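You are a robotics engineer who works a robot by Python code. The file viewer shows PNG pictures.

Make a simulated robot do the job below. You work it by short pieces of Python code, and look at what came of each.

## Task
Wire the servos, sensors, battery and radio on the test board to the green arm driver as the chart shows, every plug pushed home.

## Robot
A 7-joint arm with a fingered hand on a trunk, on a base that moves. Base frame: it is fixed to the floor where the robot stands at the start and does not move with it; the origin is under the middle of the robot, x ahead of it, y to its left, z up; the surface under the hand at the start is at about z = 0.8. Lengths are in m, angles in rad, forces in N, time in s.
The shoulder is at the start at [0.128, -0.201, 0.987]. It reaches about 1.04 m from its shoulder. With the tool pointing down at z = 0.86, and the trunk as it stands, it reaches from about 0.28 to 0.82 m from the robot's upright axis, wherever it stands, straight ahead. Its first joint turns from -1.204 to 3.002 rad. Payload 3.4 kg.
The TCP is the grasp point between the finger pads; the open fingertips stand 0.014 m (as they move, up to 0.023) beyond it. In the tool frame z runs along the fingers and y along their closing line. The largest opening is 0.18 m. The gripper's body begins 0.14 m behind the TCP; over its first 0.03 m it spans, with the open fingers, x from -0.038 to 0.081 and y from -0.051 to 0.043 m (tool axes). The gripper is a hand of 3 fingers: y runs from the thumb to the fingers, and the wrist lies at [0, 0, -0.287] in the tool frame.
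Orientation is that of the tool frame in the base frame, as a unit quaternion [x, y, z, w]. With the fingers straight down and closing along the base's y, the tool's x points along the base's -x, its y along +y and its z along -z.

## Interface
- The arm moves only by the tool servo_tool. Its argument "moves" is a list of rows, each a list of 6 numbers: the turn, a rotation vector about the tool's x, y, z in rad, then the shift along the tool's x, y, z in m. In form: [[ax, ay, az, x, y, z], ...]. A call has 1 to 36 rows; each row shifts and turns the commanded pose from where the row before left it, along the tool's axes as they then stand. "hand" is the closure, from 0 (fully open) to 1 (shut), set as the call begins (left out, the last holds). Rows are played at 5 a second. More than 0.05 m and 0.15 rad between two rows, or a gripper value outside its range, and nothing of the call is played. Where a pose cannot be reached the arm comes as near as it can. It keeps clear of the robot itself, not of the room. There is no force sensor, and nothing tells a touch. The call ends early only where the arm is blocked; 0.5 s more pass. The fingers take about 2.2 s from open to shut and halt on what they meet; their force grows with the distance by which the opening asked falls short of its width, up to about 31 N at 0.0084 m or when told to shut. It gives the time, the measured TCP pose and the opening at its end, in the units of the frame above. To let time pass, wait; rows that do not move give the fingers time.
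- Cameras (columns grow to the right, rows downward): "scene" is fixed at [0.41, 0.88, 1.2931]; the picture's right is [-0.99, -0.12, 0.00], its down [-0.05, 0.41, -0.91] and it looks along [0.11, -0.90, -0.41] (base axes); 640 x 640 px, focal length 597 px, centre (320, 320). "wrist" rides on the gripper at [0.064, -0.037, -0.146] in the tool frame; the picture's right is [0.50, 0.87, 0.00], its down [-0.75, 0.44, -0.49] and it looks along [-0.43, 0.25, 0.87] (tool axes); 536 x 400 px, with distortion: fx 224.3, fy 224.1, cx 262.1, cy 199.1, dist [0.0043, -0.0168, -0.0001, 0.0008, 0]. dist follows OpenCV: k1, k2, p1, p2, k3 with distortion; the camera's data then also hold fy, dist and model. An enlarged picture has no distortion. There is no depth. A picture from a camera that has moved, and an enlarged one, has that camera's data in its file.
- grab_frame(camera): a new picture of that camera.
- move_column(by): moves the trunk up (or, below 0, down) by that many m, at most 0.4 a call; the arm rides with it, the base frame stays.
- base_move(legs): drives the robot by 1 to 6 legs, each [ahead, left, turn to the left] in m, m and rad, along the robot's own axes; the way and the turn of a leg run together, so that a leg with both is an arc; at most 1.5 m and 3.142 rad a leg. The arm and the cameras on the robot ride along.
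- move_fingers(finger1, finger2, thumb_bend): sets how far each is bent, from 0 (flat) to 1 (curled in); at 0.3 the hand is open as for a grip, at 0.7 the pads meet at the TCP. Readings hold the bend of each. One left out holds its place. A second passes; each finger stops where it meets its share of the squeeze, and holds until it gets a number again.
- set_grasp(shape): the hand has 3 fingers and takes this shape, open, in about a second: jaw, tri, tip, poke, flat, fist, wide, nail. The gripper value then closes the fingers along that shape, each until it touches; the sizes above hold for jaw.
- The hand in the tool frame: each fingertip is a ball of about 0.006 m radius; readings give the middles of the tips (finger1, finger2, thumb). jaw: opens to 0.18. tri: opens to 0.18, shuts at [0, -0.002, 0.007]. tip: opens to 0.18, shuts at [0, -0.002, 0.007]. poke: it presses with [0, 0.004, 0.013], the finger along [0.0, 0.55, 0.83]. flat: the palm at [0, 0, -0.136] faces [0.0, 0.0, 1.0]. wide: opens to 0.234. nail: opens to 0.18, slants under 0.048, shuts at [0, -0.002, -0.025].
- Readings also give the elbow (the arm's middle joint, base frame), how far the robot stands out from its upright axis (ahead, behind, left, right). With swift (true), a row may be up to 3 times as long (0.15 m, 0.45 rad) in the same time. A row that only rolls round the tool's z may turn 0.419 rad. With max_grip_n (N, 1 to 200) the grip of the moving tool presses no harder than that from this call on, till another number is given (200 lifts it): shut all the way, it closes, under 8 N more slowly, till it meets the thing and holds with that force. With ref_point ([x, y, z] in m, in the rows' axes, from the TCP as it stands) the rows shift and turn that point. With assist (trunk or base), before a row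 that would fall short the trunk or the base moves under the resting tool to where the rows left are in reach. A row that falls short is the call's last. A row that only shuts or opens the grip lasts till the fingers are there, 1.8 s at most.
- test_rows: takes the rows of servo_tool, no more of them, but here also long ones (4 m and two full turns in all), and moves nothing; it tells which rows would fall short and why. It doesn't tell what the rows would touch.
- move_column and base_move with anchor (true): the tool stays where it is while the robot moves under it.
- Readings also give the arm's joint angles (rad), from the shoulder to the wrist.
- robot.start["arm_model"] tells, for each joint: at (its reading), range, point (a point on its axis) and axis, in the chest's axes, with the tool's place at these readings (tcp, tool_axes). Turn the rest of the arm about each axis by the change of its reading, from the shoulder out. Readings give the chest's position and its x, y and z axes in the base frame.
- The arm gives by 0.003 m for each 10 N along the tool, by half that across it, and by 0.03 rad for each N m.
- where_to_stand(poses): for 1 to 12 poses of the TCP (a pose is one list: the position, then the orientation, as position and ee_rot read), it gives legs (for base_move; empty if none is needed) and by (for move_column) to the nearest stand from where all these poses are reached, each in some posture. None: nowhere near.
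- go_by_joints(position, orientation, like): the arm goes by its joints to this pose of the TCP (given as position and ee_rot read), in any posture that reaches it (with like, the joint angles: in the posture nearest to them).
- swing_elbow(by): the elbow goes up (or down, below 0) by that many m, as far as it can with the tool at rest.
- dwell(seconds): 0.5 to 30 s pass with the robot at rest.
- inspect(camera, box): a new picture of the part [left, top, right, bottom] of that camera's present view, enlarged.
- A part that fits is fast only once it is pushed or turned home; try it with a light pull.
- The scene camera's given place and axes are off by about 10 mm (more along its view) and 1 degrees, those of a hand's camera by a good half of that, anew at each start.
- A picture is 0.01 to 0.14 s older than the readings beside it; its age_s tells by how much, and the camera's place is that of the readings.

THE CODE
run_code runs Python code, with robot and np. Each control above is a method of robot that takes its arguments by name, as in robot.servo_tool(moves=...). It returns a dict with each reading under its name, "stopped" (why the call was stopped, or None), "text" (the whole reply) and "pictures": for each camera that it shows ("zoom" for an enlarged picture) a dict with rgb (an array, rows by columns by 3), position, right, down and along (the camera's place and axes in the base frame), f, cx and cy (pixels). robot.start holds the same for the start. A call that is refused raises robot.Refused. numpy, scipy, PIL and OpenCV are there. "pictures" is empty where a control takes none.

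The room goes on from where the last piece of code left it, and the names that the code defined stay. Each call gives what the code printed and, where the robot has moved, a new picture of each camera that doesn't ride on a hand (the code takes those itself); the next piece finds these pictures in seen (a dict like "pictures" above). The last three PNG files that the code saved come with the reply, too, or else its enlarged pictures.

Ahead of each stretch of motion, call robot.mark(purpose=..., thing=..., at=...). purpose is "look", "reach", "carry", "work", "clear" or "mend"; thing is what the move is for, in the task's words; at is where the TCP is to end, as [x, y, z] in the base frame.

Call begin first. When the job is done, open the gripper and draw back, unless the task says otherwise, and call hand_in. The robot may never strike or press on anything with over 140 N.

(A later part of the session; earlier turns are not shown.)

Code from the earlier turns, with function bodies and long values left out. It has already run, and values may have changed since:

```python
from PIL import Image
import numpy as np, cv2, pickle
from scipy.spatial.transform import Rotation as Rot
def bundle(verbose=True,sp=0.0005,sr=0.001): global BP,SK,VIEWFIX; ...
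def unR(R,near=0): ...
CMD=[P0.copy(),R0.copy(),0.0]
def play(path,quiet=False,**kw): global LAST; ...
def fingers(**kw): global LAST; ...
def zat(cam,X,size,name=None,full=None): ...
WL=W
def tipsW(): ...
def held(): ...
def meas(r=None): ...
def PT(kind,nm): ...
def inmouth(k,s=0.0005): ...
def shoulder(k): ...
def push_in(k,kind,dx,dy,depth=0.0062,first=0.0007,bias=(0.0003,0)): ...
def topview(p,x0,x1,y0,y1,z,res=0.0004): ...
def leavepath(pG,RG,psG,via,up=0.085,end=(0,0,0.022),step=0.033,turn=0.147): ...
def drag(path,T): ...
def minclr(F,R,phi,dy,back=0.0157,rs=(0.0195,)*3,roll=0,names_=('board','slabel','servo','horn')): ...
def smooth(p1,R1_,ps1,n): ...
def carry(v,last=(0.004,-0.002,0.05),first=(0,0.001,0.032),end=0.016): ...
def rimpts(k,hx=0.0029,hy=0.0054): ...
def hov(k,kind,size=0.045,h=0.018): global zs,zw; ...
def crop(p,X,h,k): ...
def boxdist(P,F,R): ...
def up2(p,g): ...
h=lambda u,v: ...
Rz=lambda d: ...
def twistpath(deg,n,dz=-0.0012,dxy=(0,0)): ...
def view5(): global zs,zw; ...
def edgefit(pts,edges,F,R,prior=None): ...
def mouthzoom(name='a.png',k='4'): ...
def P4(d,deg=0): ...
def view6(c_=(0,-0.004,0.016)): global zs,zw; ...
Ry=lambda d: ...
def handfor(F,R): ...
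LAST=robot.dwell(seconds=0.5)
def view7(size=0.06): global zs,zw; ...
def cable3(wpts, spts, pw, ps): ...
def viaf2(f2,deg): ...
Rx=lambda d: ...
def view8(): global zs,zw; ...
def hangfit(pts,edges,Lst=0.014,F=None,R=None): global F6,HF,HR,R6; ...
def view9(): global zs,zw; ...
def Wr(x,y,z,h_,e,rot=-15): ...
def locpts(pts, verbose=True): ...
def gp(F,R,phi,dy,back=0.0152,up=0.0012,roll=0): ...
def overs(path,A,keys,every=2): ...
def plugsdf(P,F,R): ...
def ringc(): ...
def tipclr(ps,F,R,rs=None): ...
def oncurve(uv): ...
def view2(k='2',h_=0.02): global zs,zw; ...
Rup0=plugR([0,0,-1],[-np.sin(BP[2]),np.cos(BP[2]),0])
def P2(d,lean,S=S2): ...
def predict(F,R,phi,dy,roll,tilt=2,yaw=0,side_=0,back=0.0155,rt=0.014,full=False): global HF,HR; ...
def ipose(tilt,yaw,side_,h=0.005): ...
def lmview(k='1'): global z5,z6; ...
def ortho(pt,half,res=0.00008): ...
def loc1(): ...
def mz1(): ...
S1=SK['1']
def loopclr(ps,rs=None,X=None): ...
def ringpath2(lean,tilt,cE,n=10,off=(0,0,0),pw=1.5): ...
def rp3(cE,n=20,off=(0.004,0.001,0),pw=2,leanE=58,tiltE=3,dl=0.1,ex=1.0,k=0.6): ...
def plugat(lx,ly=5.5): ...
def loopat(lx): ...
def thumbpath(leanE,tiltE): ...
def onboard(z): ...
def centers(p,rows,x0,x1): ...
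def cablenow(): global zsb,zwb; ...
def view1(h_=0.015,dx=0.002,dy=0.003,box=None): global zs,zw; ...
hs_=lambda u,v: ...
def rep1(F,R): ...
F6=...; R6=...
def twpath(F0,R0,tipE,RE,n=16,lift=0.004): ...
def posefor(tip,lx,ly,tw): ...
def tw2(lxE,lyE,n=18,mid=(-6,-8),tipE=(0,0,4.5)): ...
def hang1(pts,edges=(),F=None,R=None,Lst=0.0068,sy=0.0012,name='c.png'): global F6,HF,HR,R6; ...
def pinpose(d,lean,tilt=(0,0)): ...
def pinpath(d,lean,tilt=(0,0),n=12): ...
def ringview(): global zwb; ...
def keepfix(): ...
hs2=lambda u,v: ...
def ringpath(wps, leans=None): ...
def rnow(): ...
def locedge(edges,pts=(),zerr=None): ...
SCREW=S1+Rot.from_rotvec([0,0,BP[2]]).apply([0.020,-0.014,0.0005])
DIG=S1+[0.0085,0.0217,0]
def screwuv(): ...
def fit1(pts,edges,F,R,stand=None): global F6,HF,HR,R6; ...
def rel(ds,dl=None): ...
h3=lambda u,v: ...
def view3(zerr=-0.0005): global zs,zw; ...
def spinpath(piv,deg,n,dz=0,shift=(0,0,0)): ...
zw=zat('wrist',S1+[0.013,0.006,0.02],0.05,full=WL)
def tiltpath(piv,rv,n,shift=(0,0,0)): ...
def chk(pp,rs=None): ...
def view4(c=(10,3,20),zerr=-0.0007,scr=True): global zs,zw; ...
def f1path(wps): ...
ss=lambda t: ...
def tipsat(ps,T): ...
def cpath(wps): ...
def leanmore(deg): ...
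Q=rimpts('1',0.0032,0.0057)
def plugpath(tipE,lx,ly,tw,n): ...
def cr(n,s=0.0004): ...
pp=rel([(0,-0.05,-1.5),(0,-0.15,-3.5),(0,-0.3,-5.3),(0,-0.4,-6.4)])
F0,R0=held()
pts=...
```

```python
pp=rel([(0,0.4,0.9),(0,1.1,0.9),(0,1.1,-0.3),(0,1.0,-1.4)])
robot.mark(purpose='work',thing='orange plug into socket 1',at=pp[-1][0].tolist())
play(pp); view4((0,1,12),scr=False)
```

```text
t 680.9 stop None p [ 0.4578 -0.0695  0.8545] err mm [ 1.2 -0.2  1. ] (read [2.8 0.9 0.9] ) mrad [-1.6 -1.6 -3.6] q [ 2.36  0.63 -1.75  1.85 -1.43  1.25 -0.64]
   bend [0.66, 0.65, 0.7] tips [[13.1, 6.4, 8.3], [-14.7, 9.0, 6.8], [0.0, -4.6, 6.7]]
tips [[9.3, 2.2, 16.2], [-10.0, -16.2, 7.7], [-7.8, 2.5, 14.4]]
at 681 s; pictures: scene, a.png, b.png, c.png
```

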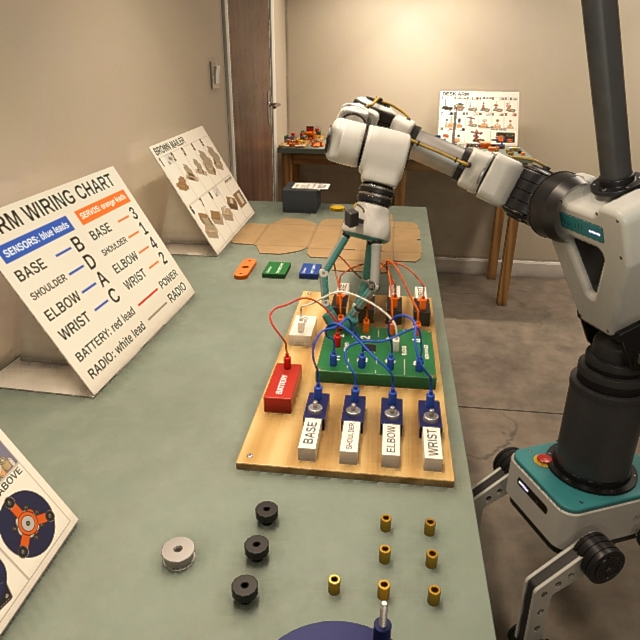

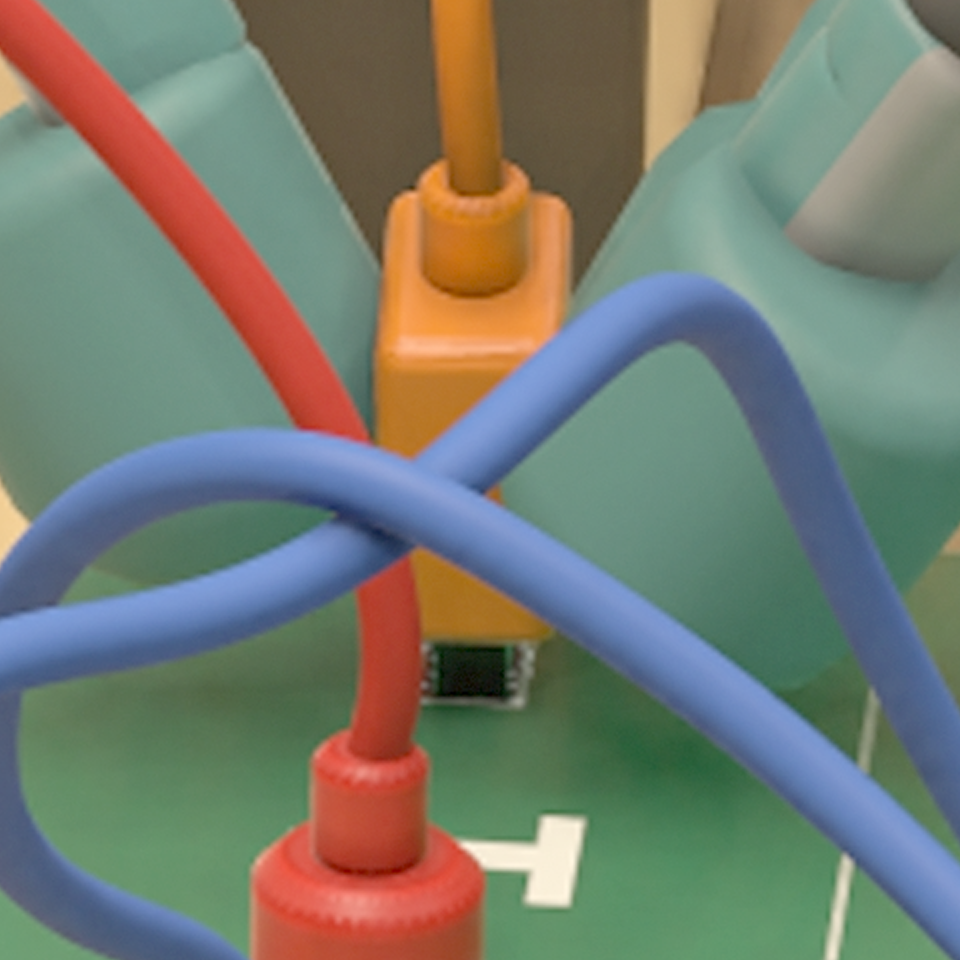

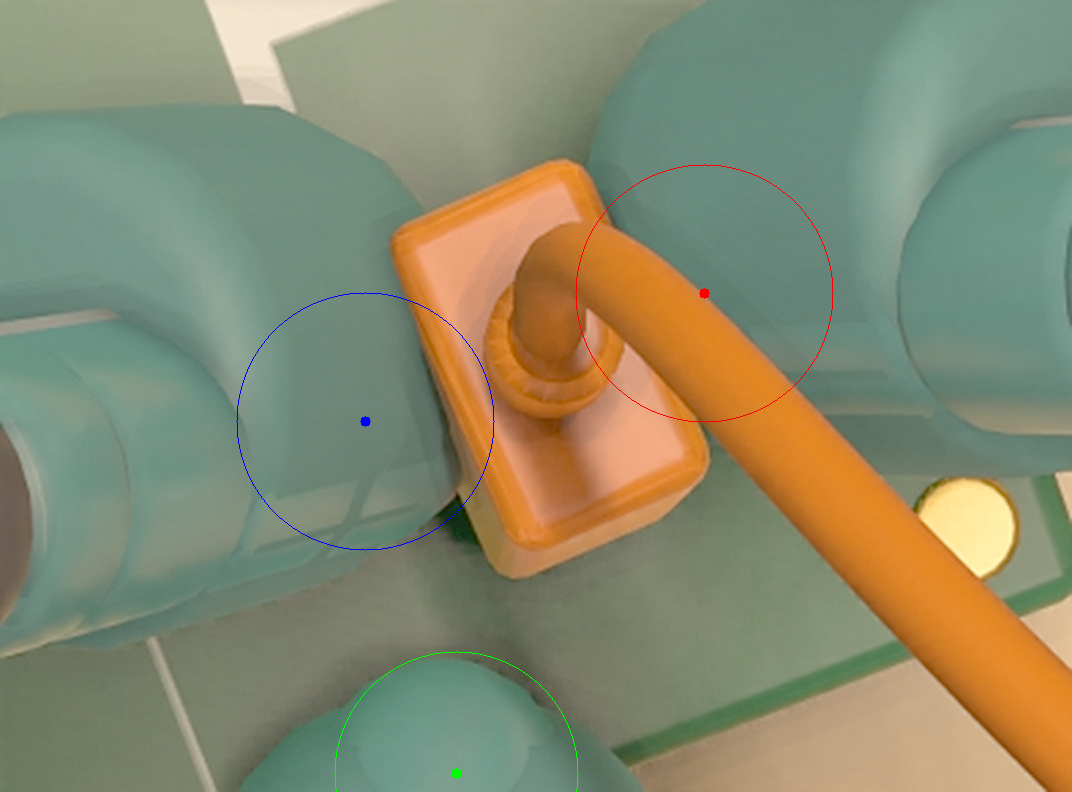

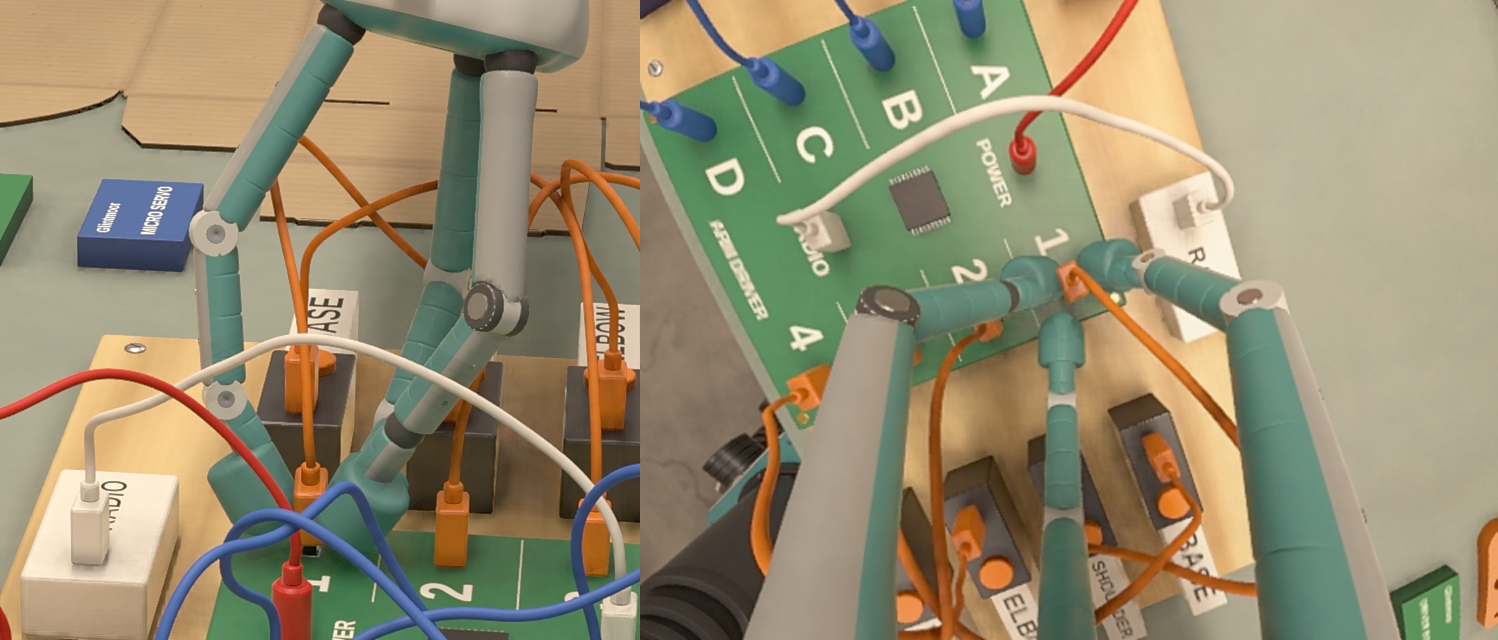

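```python
locedge([],[(zw,SCREW,h(966,528))],zerr=0.0)
F0,R0=held(); rep1(F0,R0)
pts=[('w',cr('rt1'),h(392,239)),('w',cr('rb1'),h(573,161)),('w',cr('rt2'),h(529,545)),('w',cr('rb2'),h(706,468)),('w',cr('ft2'),h(508,575)),('w',cr('fb2'),h(662,518)),('w',[0,0,-0.0255],h(555,345)),
     ('s',cr('rb1'),h3(382,358)),('s',cr('rt2'),h3(566,202)),('s',cr('rb2'),h3(393,198)),('s',[0,0,-0.026],h3(474,188)),('s',cr('ft1'),h3(550,636))]
fit1(pts,[('w','rb1','rb2',h(690,400)),('w','ft2','fb2',h(590,551)),('w','rt1','rb1',h(480,194)),('s','rb1','fb1',h3(375,420)),('s','fb1','ft1',h3(470,643)),('s',[-0.0045,-0.002,0],[-0.0045,-0.002,0.0073],h3(436,670)),('s',[-0.0045,0.002,0],[-0.0045,0.002,0.0073],h3(507,680))],F0,R0)
print(np.round((tipsW()-S1)*1e3,1).tolist())
```

```text
fix [-0.5 -1.   0.7  1.1 -0.6 -0.2] [-0.01 -0.02  0.04] true err [1.1 0.9 0.1]
front [-0.1  1.4  5.4] tongue [-0.3  0.5 -2.1] top leans [1.5 6.8] twist 180.9 boot [ 0.5  4.5 31.2]
  corners [[1.7, 5.0, -2.7], [-2.3, 5.0, -2.6], [1.6, -4.0, -1.6], [-2.4, -3.9, -1.5]]
res [ 0.9 -0.1 -0.4  0.6  0.4 -0.5 -0.7  0.1  0.4 -0.  -0.4 -0.1  0.3 -0.7  0.5  0.  -1.1  0.1  0.8  0.1 -0.4 -0.5 -0.8 -0.  -0.8 -0.1 -0.2  0.5 -0.1 -0.1  0.1]
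front [0.1 0.3 6. ] tongue [-0.1 -1.2 -1.4] top leans [ 1.5 11.8] twist 181.8 boot [ 0.7  5.6 31.4]
  corners [[1.8, 3.2, -2.4], [-2.2, 3.2, -2.2], [1.9, -5.6, -0.5], [-2.1, -5.6, -0.4]]
tips in plug [[-1.0, -8.9, -10.0], [15.1, 10.2, 2.5], [-1.8, 8.1, -7.9]] ringc in plug [ 8.4 -0.6 -3.6]
[[9.2, 3.3, 15.3], [-10.1, -15.0, 6.8], [-7.9, 3.7, 13.5]]
at 681 s; pictures: a.png
```

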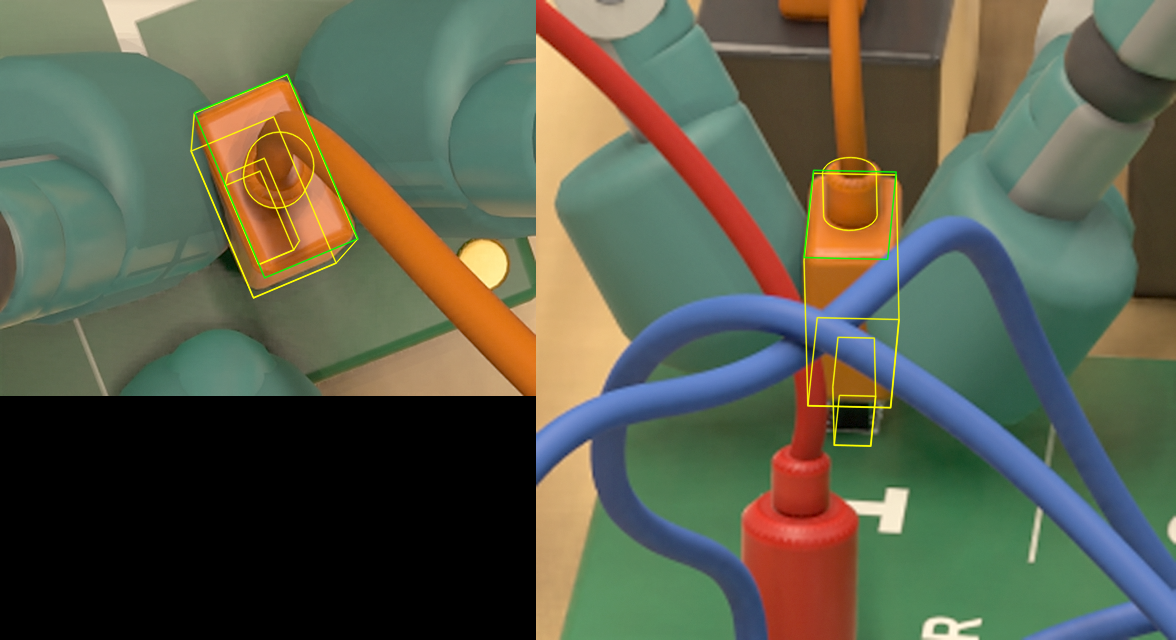

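```python
def pinchpath(steps):
    # steps: (shift mm of the pinch centre from the present command, turn about the slot's x in deg (top towards +y))
    P,Rt=meas(); T=np.array(LAST['fingertips']); m=(T[0]+T[2])/2; c=CMD[0]+CMD[1]@m; out=[]; ps=CMD[2]; a=np.array([np.cos(BP[2]),np.sin(BP[2]),0])
    for d,deg in steps:
        R=Rot.from_rotvec(-a*np.radians(deg)).as_matrix()@CMD[1]; ps=unR(R,ps)[1]; out.append((c+np.array(d)*1e-3-R@m,R,ps))
    return out
pp=pinchpath([((0,0,1.6),0),((0,0.2,2.7),0),((0,1.3,2.7),0),((0,1.5,2.4),0),((0,1.4,0.6),0),((0,1.2,-0.7),0),((0,0.4,-0.9),0.5),((0,-0.9,-1.0),1.5),((0,-2.0,-1.0),3),((0,-2.5,-1.0),5)])
chk(pp); print(np.round(-np.degrees(np.arcsin(pp[-1][1][:2,2])),1))
robot.mark(purpose='work',thing='orange plug into socket 1',at=pp[-1][0].tolist())
play(pp); view4((0,1,12),scr=False)
```

```text
0.035 every row is in reach {'driver': (-0.1, 'f1.0', 5), 'lead o4': (9.5, 'f2.1', 8), 'plug 2': (12.0, 'f2.0', 9)}
[-11.2 -12.9]
t 683.3 stop None p [ 0.4565 -0.0712  0.8536] err mm [-0.2  0.2  0.5] (read [0.6 0.7 1.6] ) mrad [ 0.3 -5.3 -2.1] q [ 2.37  0.57 -1.76  1.8  -1.4   1.32 -0.65]
   bend [0.66, 0.65, 0.7] tips [[13.9, 4.8, 8.1], [-15.0, 8.1, 7.4], [-0.8, -6.3, 7.4]]
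tips [[7.5, 1.8, 15.3], [-12.0, -18.2, 7.3], [-10.7, 1.4, 12.2]]
at 683 s; pictures: scene, a.png, b.png, c.png
```

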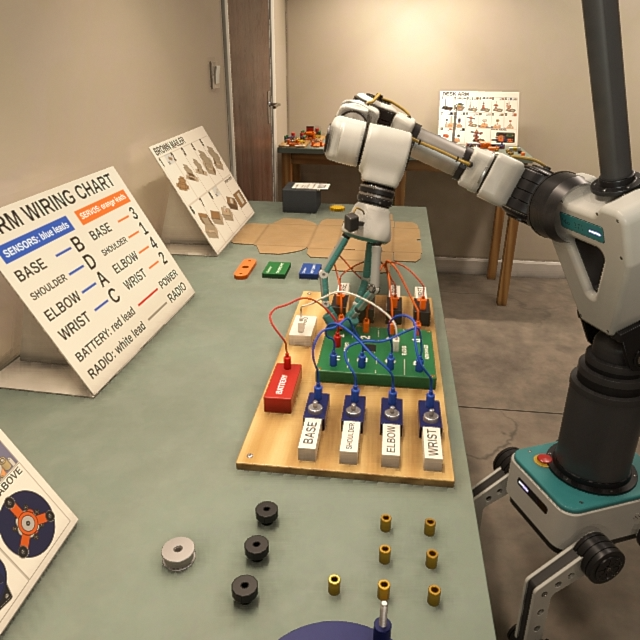

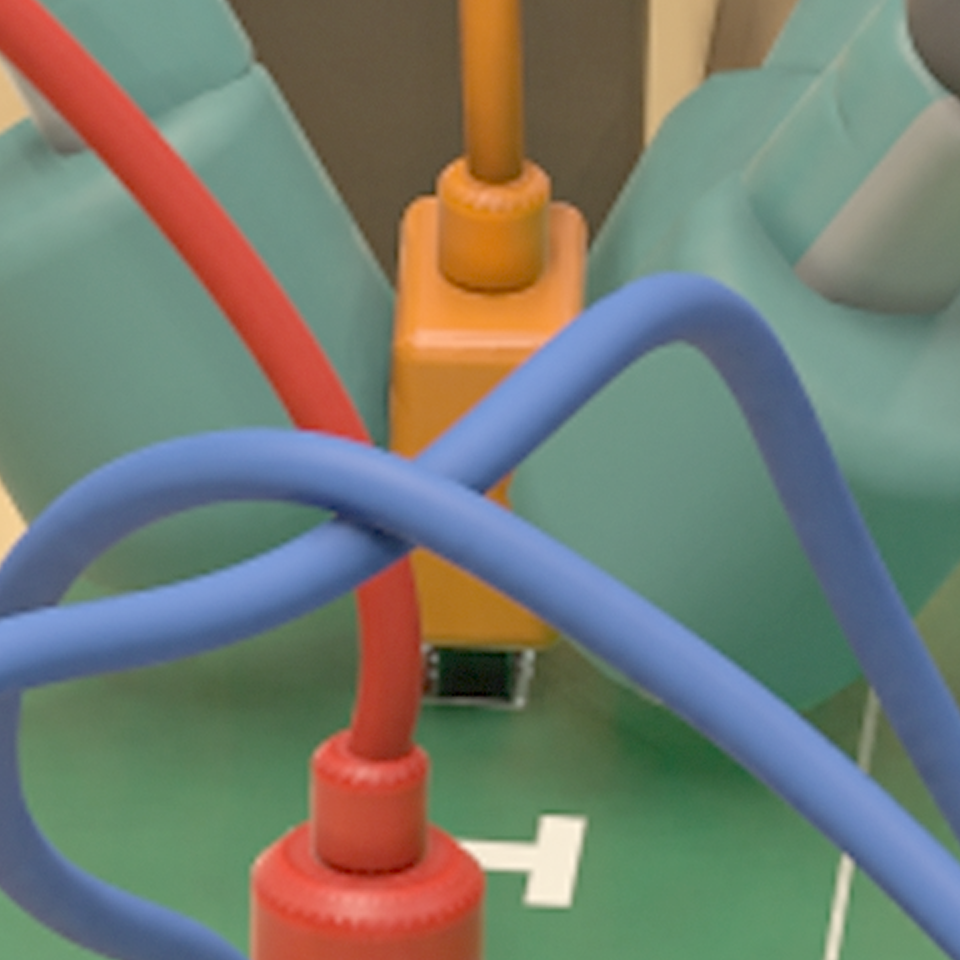

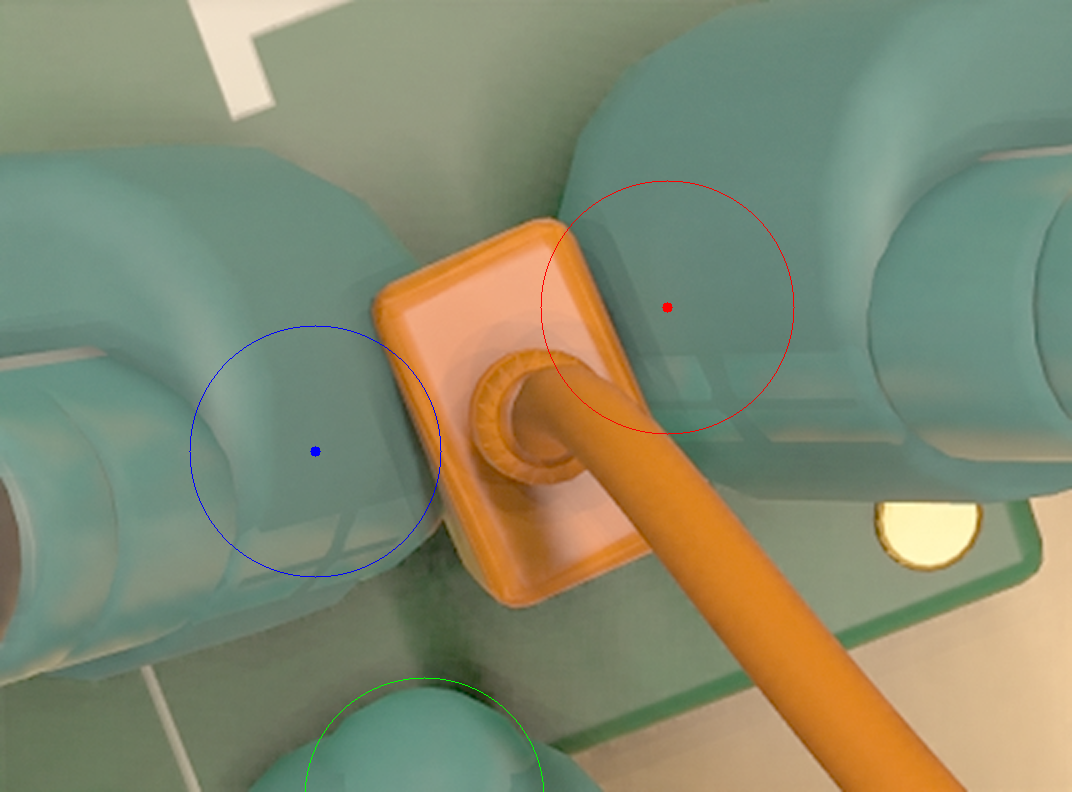

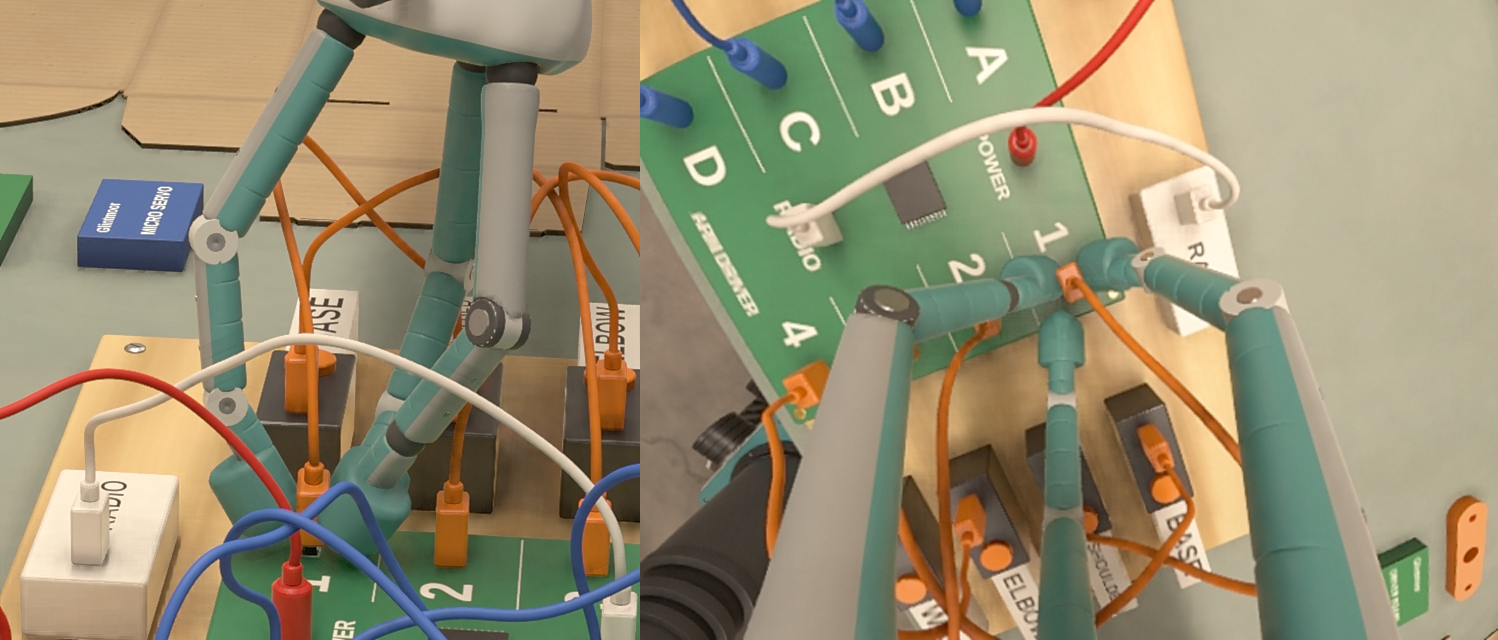

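```python
locedge([],[(zw,SCREW,h(928,518))],zerr=0.0005)
F0,R0=held(); rep1(F0,R0)
pts=[('w',cr('rt1'),h(374,303)),('w',cr('rb1'),h(557,219)),('w',cr('rt2'),h(508,604)),('w',[0,0,-0.0255],h(541,415)),
     ('s',cr('rb1'),h3(400,352)),('s',cr('rt2'),h3(582,208)),('s',cr('rb2'),h3(411,204)),('s',[0,0,-0.026],h3(494,184)),('s',cr('ft1'),h3(554,641))]
fit1(pts,[('w','rb1','rb2',h(630,368)),('w','rt2','rb2',h(600,574)),('w','rt1','rb1',h(460,254)),('w','ft1','ft2',h(460,558)),('s','rb1','fb1',h3(390,420)),('s','fb1','ft1',h3(470,647)),('s',[-0.0045,-0.002,0],[-0.0045,-0.002,0.0073],h3(438,675)),('s',[-0.0045,0.002,0],[-0.0045,0.002,0.0073],h3(511,685))],F0,R0)
print(np.round((tipsW()-S1)*1e3,1).tolist())
```

```text
fix [ 0.1 -1.7 -0.4  2.   0.2 -0.3] [ 0.   -0.04 -0.01] true err [0.7 2.  0.5]
front [-0.3 -1.8  5.7] tongue [-0.5 -3.9 -1.5] top leans [ 1.3 16.7] twist 181.9 boot [ 0.3  5.7 30.6]
  corners [[1.5, 0.4, -2.9], [-2.5, 0.4, -2.8], [1.6, -8.2, -0.3], [-2.4, -8.2, -0.2]]
res [ 1.2 -0.4 -0.3  0.9  0.2 -0.5  0.1 -0.2  0.4  0.1 -0.8  0.1  1.1 -0.1 -0.3 -0.3 -0.7  0.  -0.9  0.2 -0.4  0.1  0.4 -0.   0.1  0.1]
front [-0.4 -0.4  5.2] tongue [-0.4 -1.7 -2.2] top leans [ 0.1 10. ] twist 180.2 boot [-0.4  4.1 30.8]
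  corners [[1.7, 2.7, -3.0], [-2.3, 2.8, -3.0], [1.5, -6.2, -1.4], [-2.5, -6.1, -1.4]]
tips in plug [[-2.5, -8.8, -10.6], [16.3, 10.3, 0.8], [-2.2, 9.4, -7.4]] ringc in plug [ 8.2 -0.6 -4.8]
[[8.4, 3.7, 15.3], [-11.1, -16.4, 7.2], [-9.8, 3.2, 12.1]]
at 683 s; pictures: a.png
```

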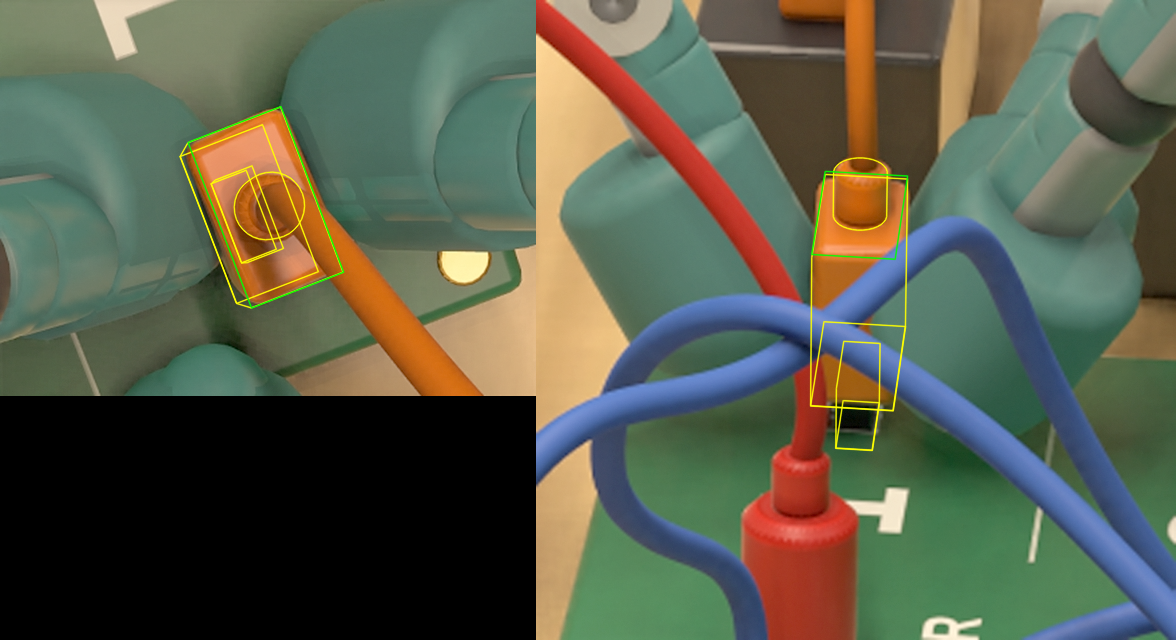

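```python
pp=pinchpath([((0,-0.7,0),0.5),((0,-1.7,0),2),((0,-2.6,0),4.5),((0,-3.0,0),7.5),((0,-3.1,0),10),((0,-3.1,0),11.5)])
chk(pp); print(np.round(-np.degrees(np.arcsin(pp[-1][1][:2,2])),1))
robot.mark(purpose='work',thing='orange plug into socket 1',at=pp[-1][0].tolist())
play(pp); view4((0,1,12),scr=False)
```

```text
0.052 every row is in reach {'driver': (3.8, 'f1.0', 0), 'plug 2': (10.8, 'f2.0', 4), 'lead o4': (9.2, 'f2.1', 1), 'lead o1': (6.1, 'f1.2', 5), 'lead o3': (11.5, 'f1.2', 5), 'lead white': (11.4, 'f2.2', 5)}
[-10.9  -1.6]
t 685.0 stop None p [ 0.457  -0.0728  0.8545] err mm [0.3 0.4 0.3] (read [1.4 2.1 0.2] ) mrad [-0.1 -1.2 -0.8] q [ 2.4   0.43 -1.79  1.66 -1.35  1.49 -0.71]
   bend [0.66, 0.65, 0.7] tips [[13.9, 4.8, 8.1], [-15.0, 8.1, 7.4], [-0.8, -6.3, 7.4]]
tips [[8.0, -0.7, 14.9], [-11.6, -22.0, 11.2], [-10.2, -1.8, 12.1]]
at 685 s; pictures: scene, a.png, b.png, c.png
```

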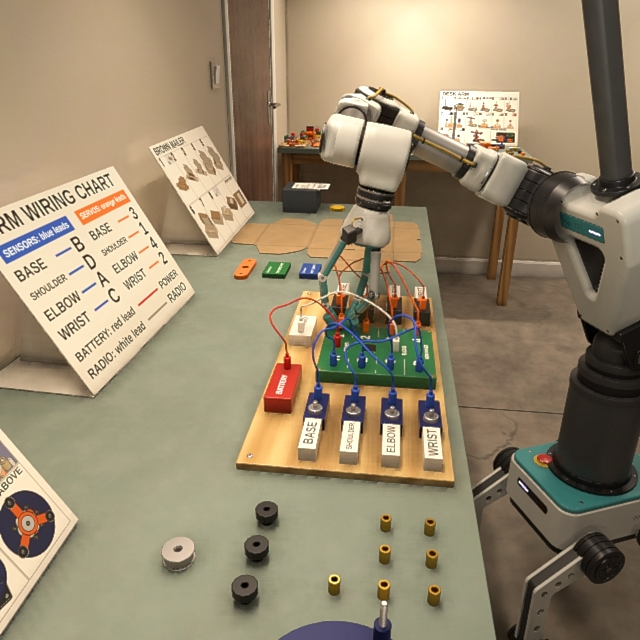

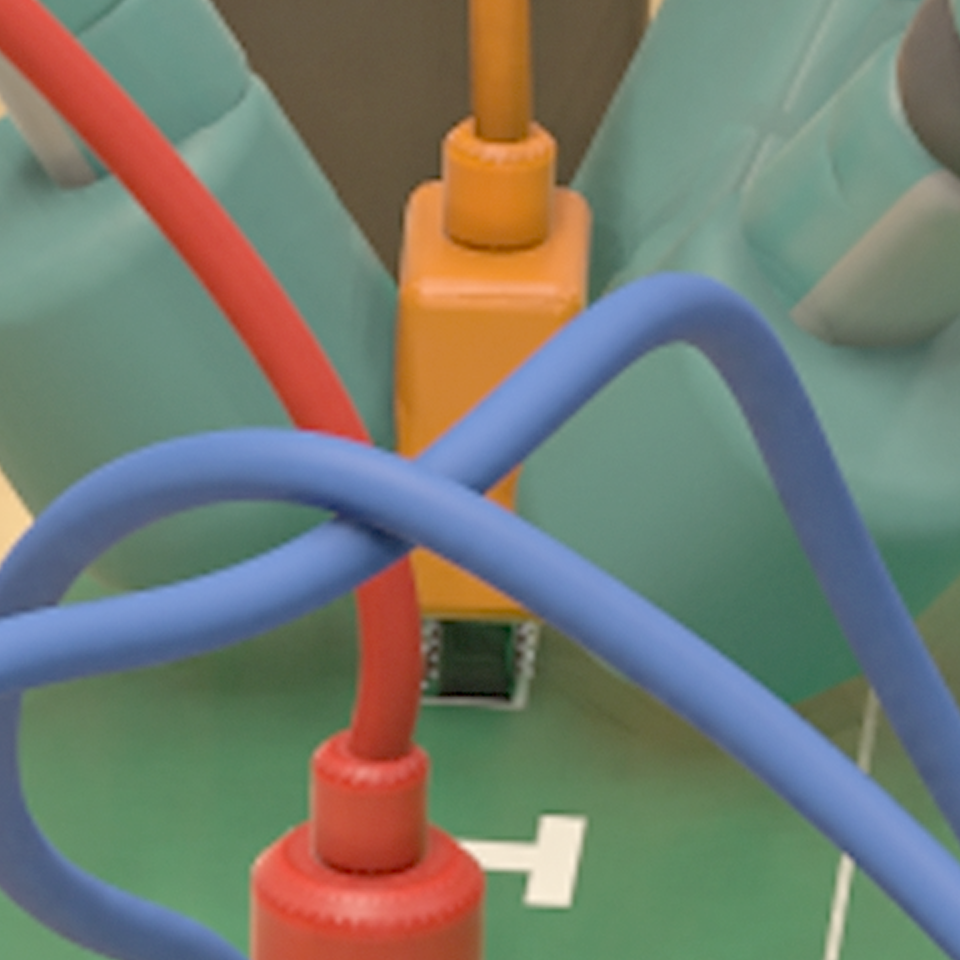

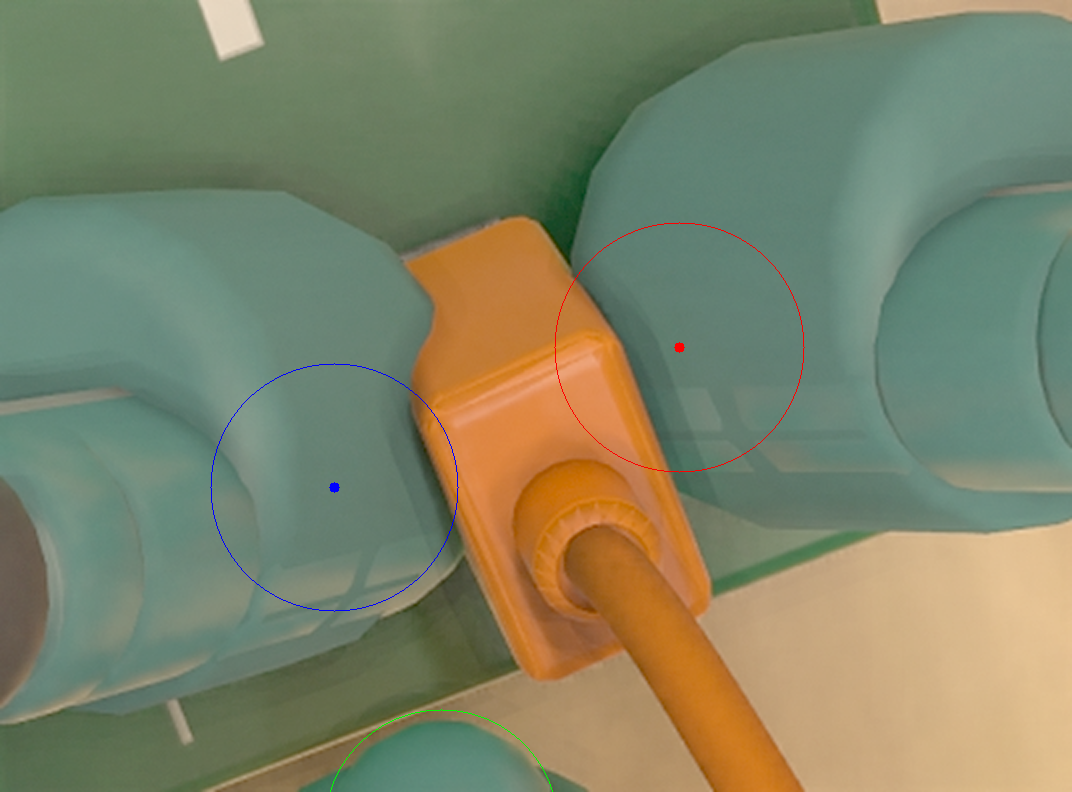

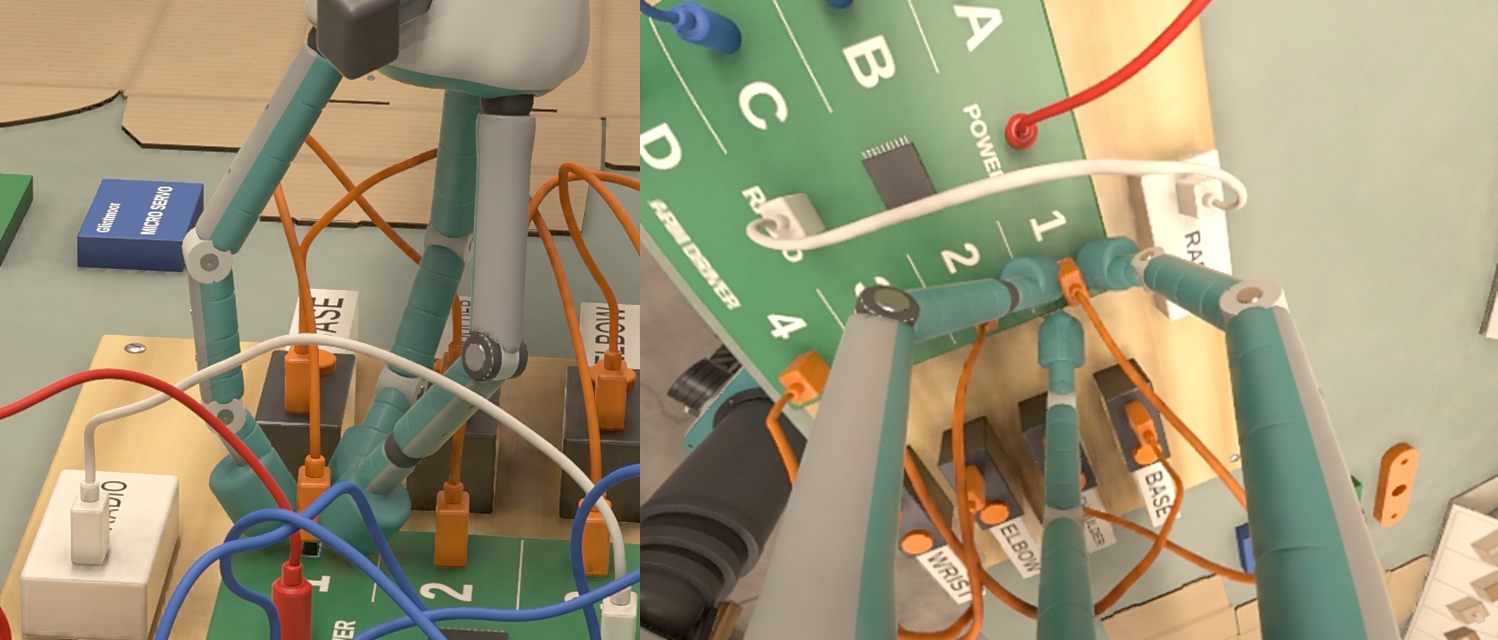

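```python
try:
    locedge([(zw,Q[0],Q[1],h(450,236))],[(zw,DIG,h(0,0))][:0],zerr=0.0003)
except Exception as e: print(e)
F0=S1+[0,-0.0005,0.0057]; R0=Rot.from_rotvec([0,0,np.pi]).as_matrix()@Rup0
pts=[('w',cr('rt1'),h(428,408)),('w',cr('rb1'),h(606,338)),('w',cr('rt2'),h(536,676)),('w',cr('rb2'),h(708,603)),('w',cr('fb1'),h(532,220)),('w',[0,0,-0.0255],h(596,557)),
     ('s',cr('rb1'),h3(406,298)),('s',cr('rt1'),h3(574,302)),('s',cr('rt2'),h3(586,194)),('s',cr('rb2'),h3(414,188)),('s',[0,0,-0.026],h3(500,138))]
fit1(pts,[('w','ft1','fb1',h(460,239)),('s','rb1','fb1',h3(394,420)),('s','fb1','ft1',h3(470,618)),('s',[-0.0045,-0.002,0],[-0.0045,-0.002,0.0073],h3(441,665)),('s',[-0.0045,0.002,0],[-0.0045,0.002,0.0073],h3(511,675))],F0,R0)
print(np.round((tipsW()-S1)*1e3,1).tolist())
```

```text
fix [-0.4 -1.  -0.5  1.2 -0.4 -0.1] [ 0.03 -0.02] true err [0.4 1.9 0.2]
res [ 0.8 -0.3 -0.5  0.1  0.6 -0.4 -0.7  0.3 -0.5  0.3  0.2 -0.   0.7 -0.2 -0.9  0.1 -0.9  0.2  1.   0.   0.  -0.4 -0.1  0.6 -0.1 -0.4 -0.2]
front [-0.1 -0.6  5.3] tongue [ 0.1 -0.4 -2.2] top leans [-1.3 -1. ] twist 182.1 boot [-0.7 -1.  31.3]
  corners [[2.0, 4.1, -2.0], [-2.0, 4.0, -2.1], [2.2, -4.9, -2.2], [-1.8, -4.9, -2.3]]
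tips in plug [[-1.4, -8.3, -9.3], [19.7, 11.5, -6.4], [-0.5, 9.9, -6.9]] ringc in plug [10.5  0.3 -8.2]
[[8.0, 0.8, 14.8], [-11.5, -20.5, 11.1], [-10.2, -0.3, 12.0]]
at 685 s; pictures: a.png
```

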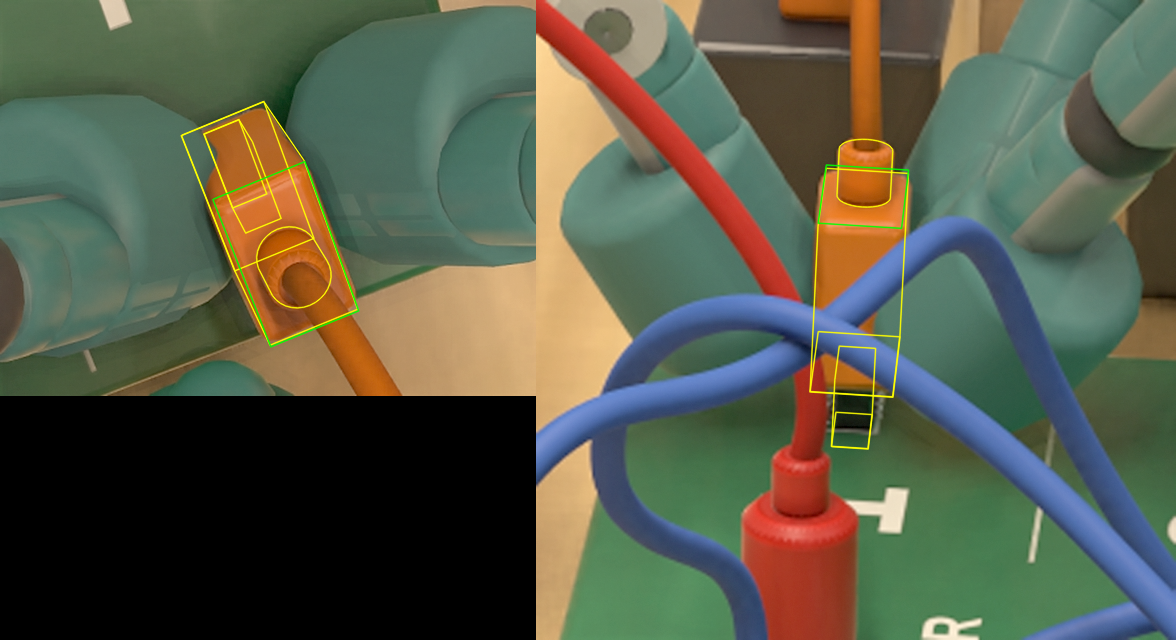

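```python
robot.mark(purpose='work',thing='orange plug into socket 1',at=(CMD[0]+[0,0,-0.008]).tolist())
play(rel([(0.2,0.4,-0.5)]),max_grip_n=200,quiet=True)
fingers(finger1=0.69,thumb_bend=0.73); view4((0,1,12),scr=False)
```

```text
t 686.9 stop None p [ 0.4577 -0.0716  0.854 ] err mm [0.9 1.2 0.3] (read [0.8 0.1 0.6] ) mrad [-2.5 -2.3 -2.2] q [ 2.4   0.43 -1.8   1.66 -1.35  1.49 -0.7 ]
   bend [0.74, 0.65, 0.75] tips [[0.5, -16.5, 1.2], [-15.0, 8.1, 7.4], [0.6, 4.9, 1.8]]
tips [[-16.2, 7.9, 16.7], [-10.8, -20.8, 10.7], [-2.3, -8.3, 18.4]]
at 687 s; pictures: scene, a.png, b.png, c.png
```

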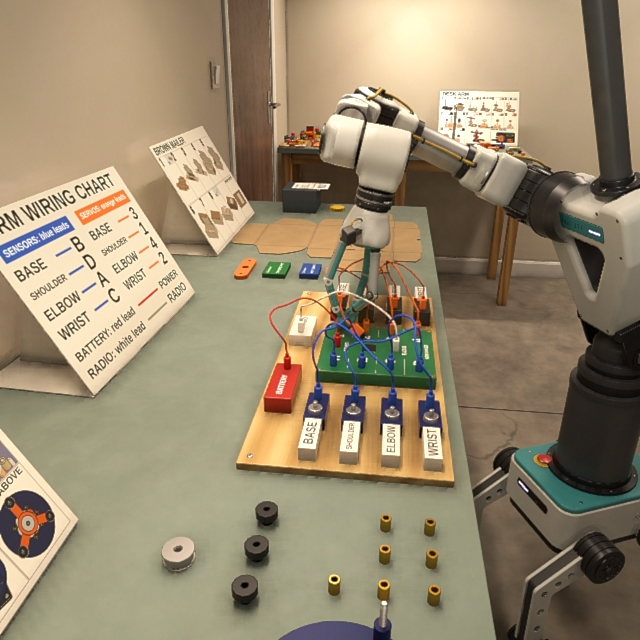

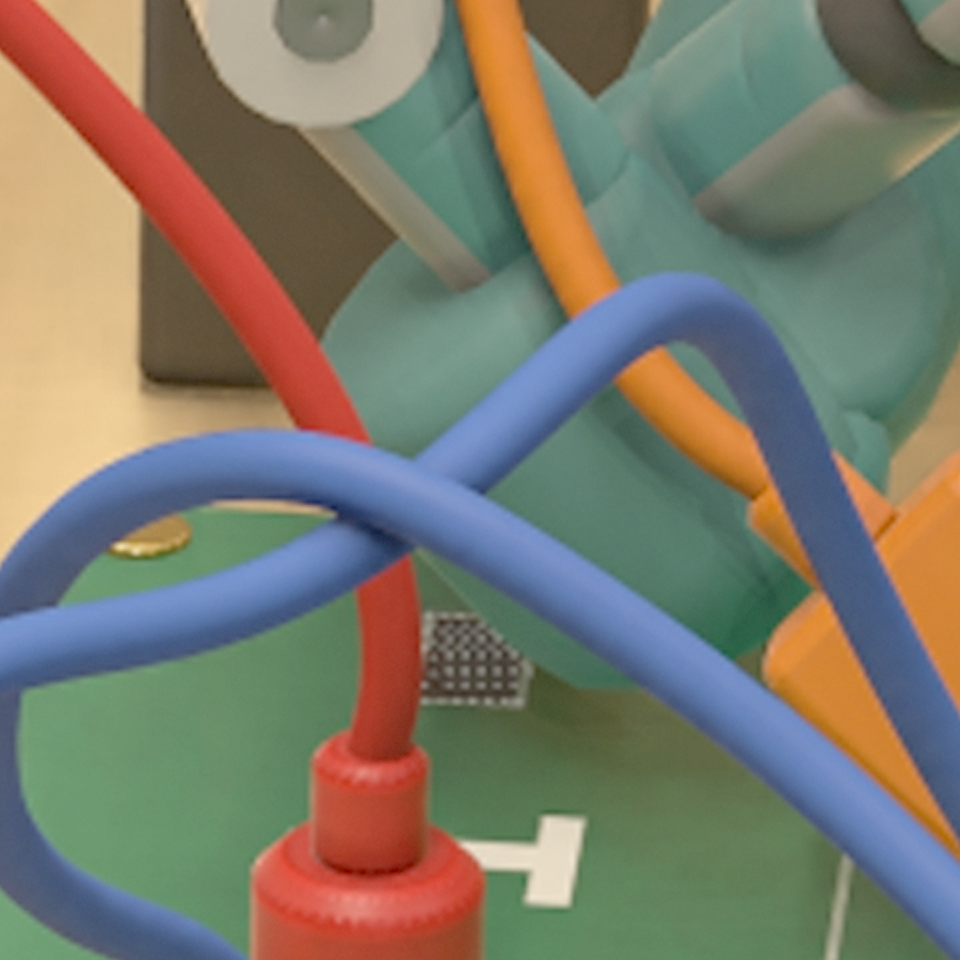

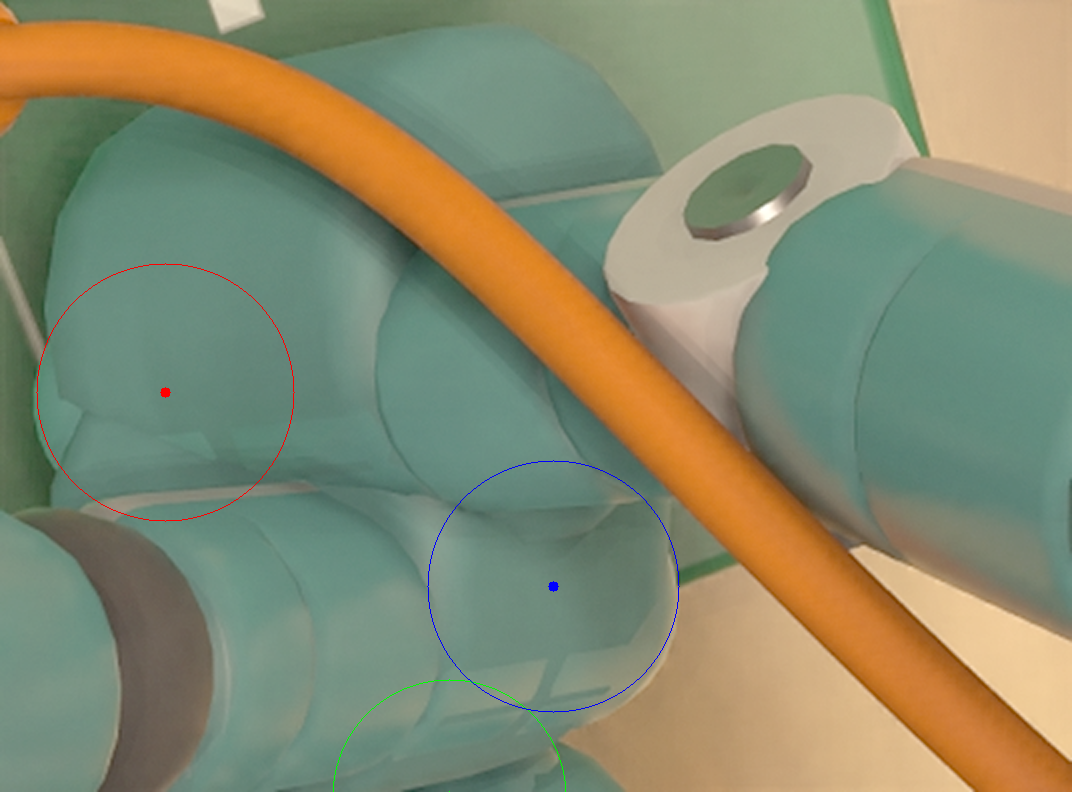

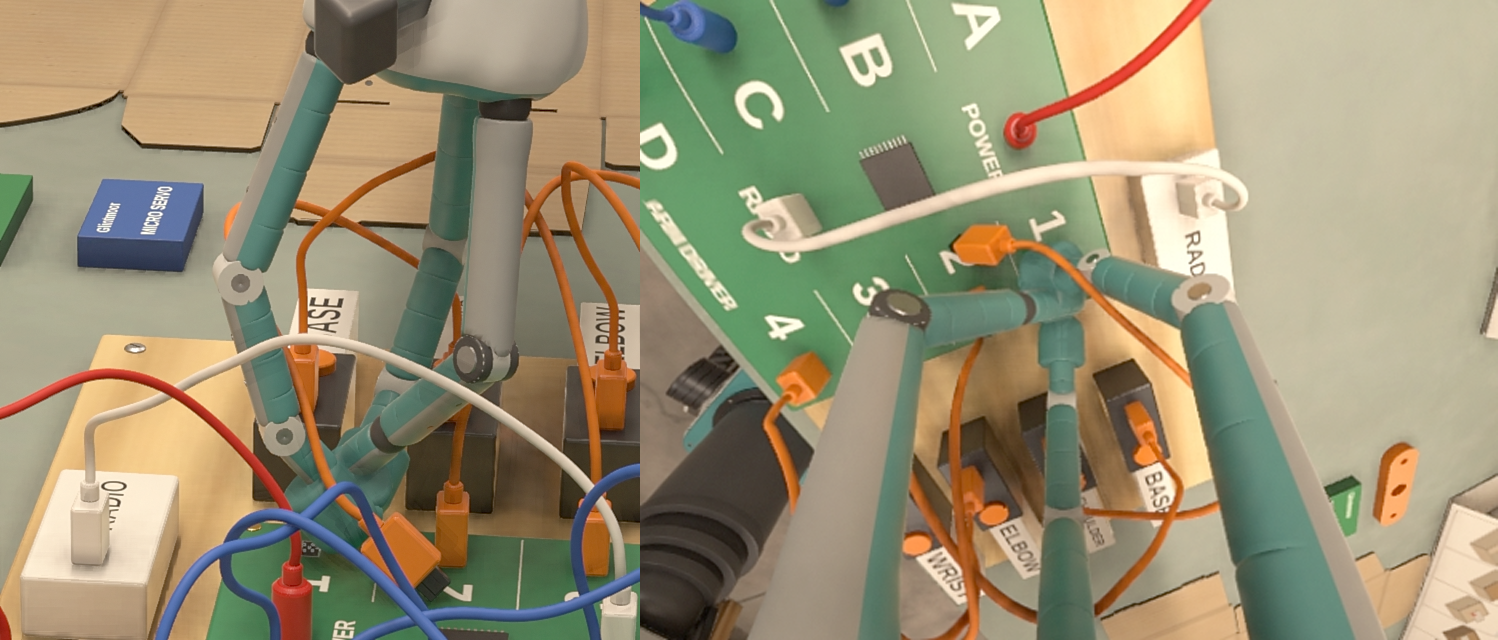

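```python
print(LAST['text'][:420])
c_=S1+np.array([-28,22,12])*1e-3; zs=zat('scene',c_,0.02); Image.fromarray(up2(zs,0.55)[160:1120,160:1120]).save('a.png')
zw=zat('wrist',c_,0.07,full=WL); Image.fromarray(up2(zw,0.55)).save('b.png')
```

```text
clock: 686.9
position: [0.4577, -0.0727, 0.8543]
ee_rot: [0.934, 0.345, 0.095, 0.02]
finger_gap: 0.0061
shape: fingers
bend: [0.74, 0.65, 0.75]
fingertips: [[0.0005, -0.0165, 0.0012], [-0.015, 0.0081, 0.0074], [0.0006, 0.0049, 0.0018]]
joint angles: [2.395, 0.426, -1.796, 1.655, -1.346, 1.494, -0.705]
elbow: [0.4286, -0.4362, 1.156]
trunk travel left (down, up): [-0.112, 0.43]
robot x, y, heading: [-0.1102, -0.299, 0
at 687 s; pictures: a.png, b.png
```

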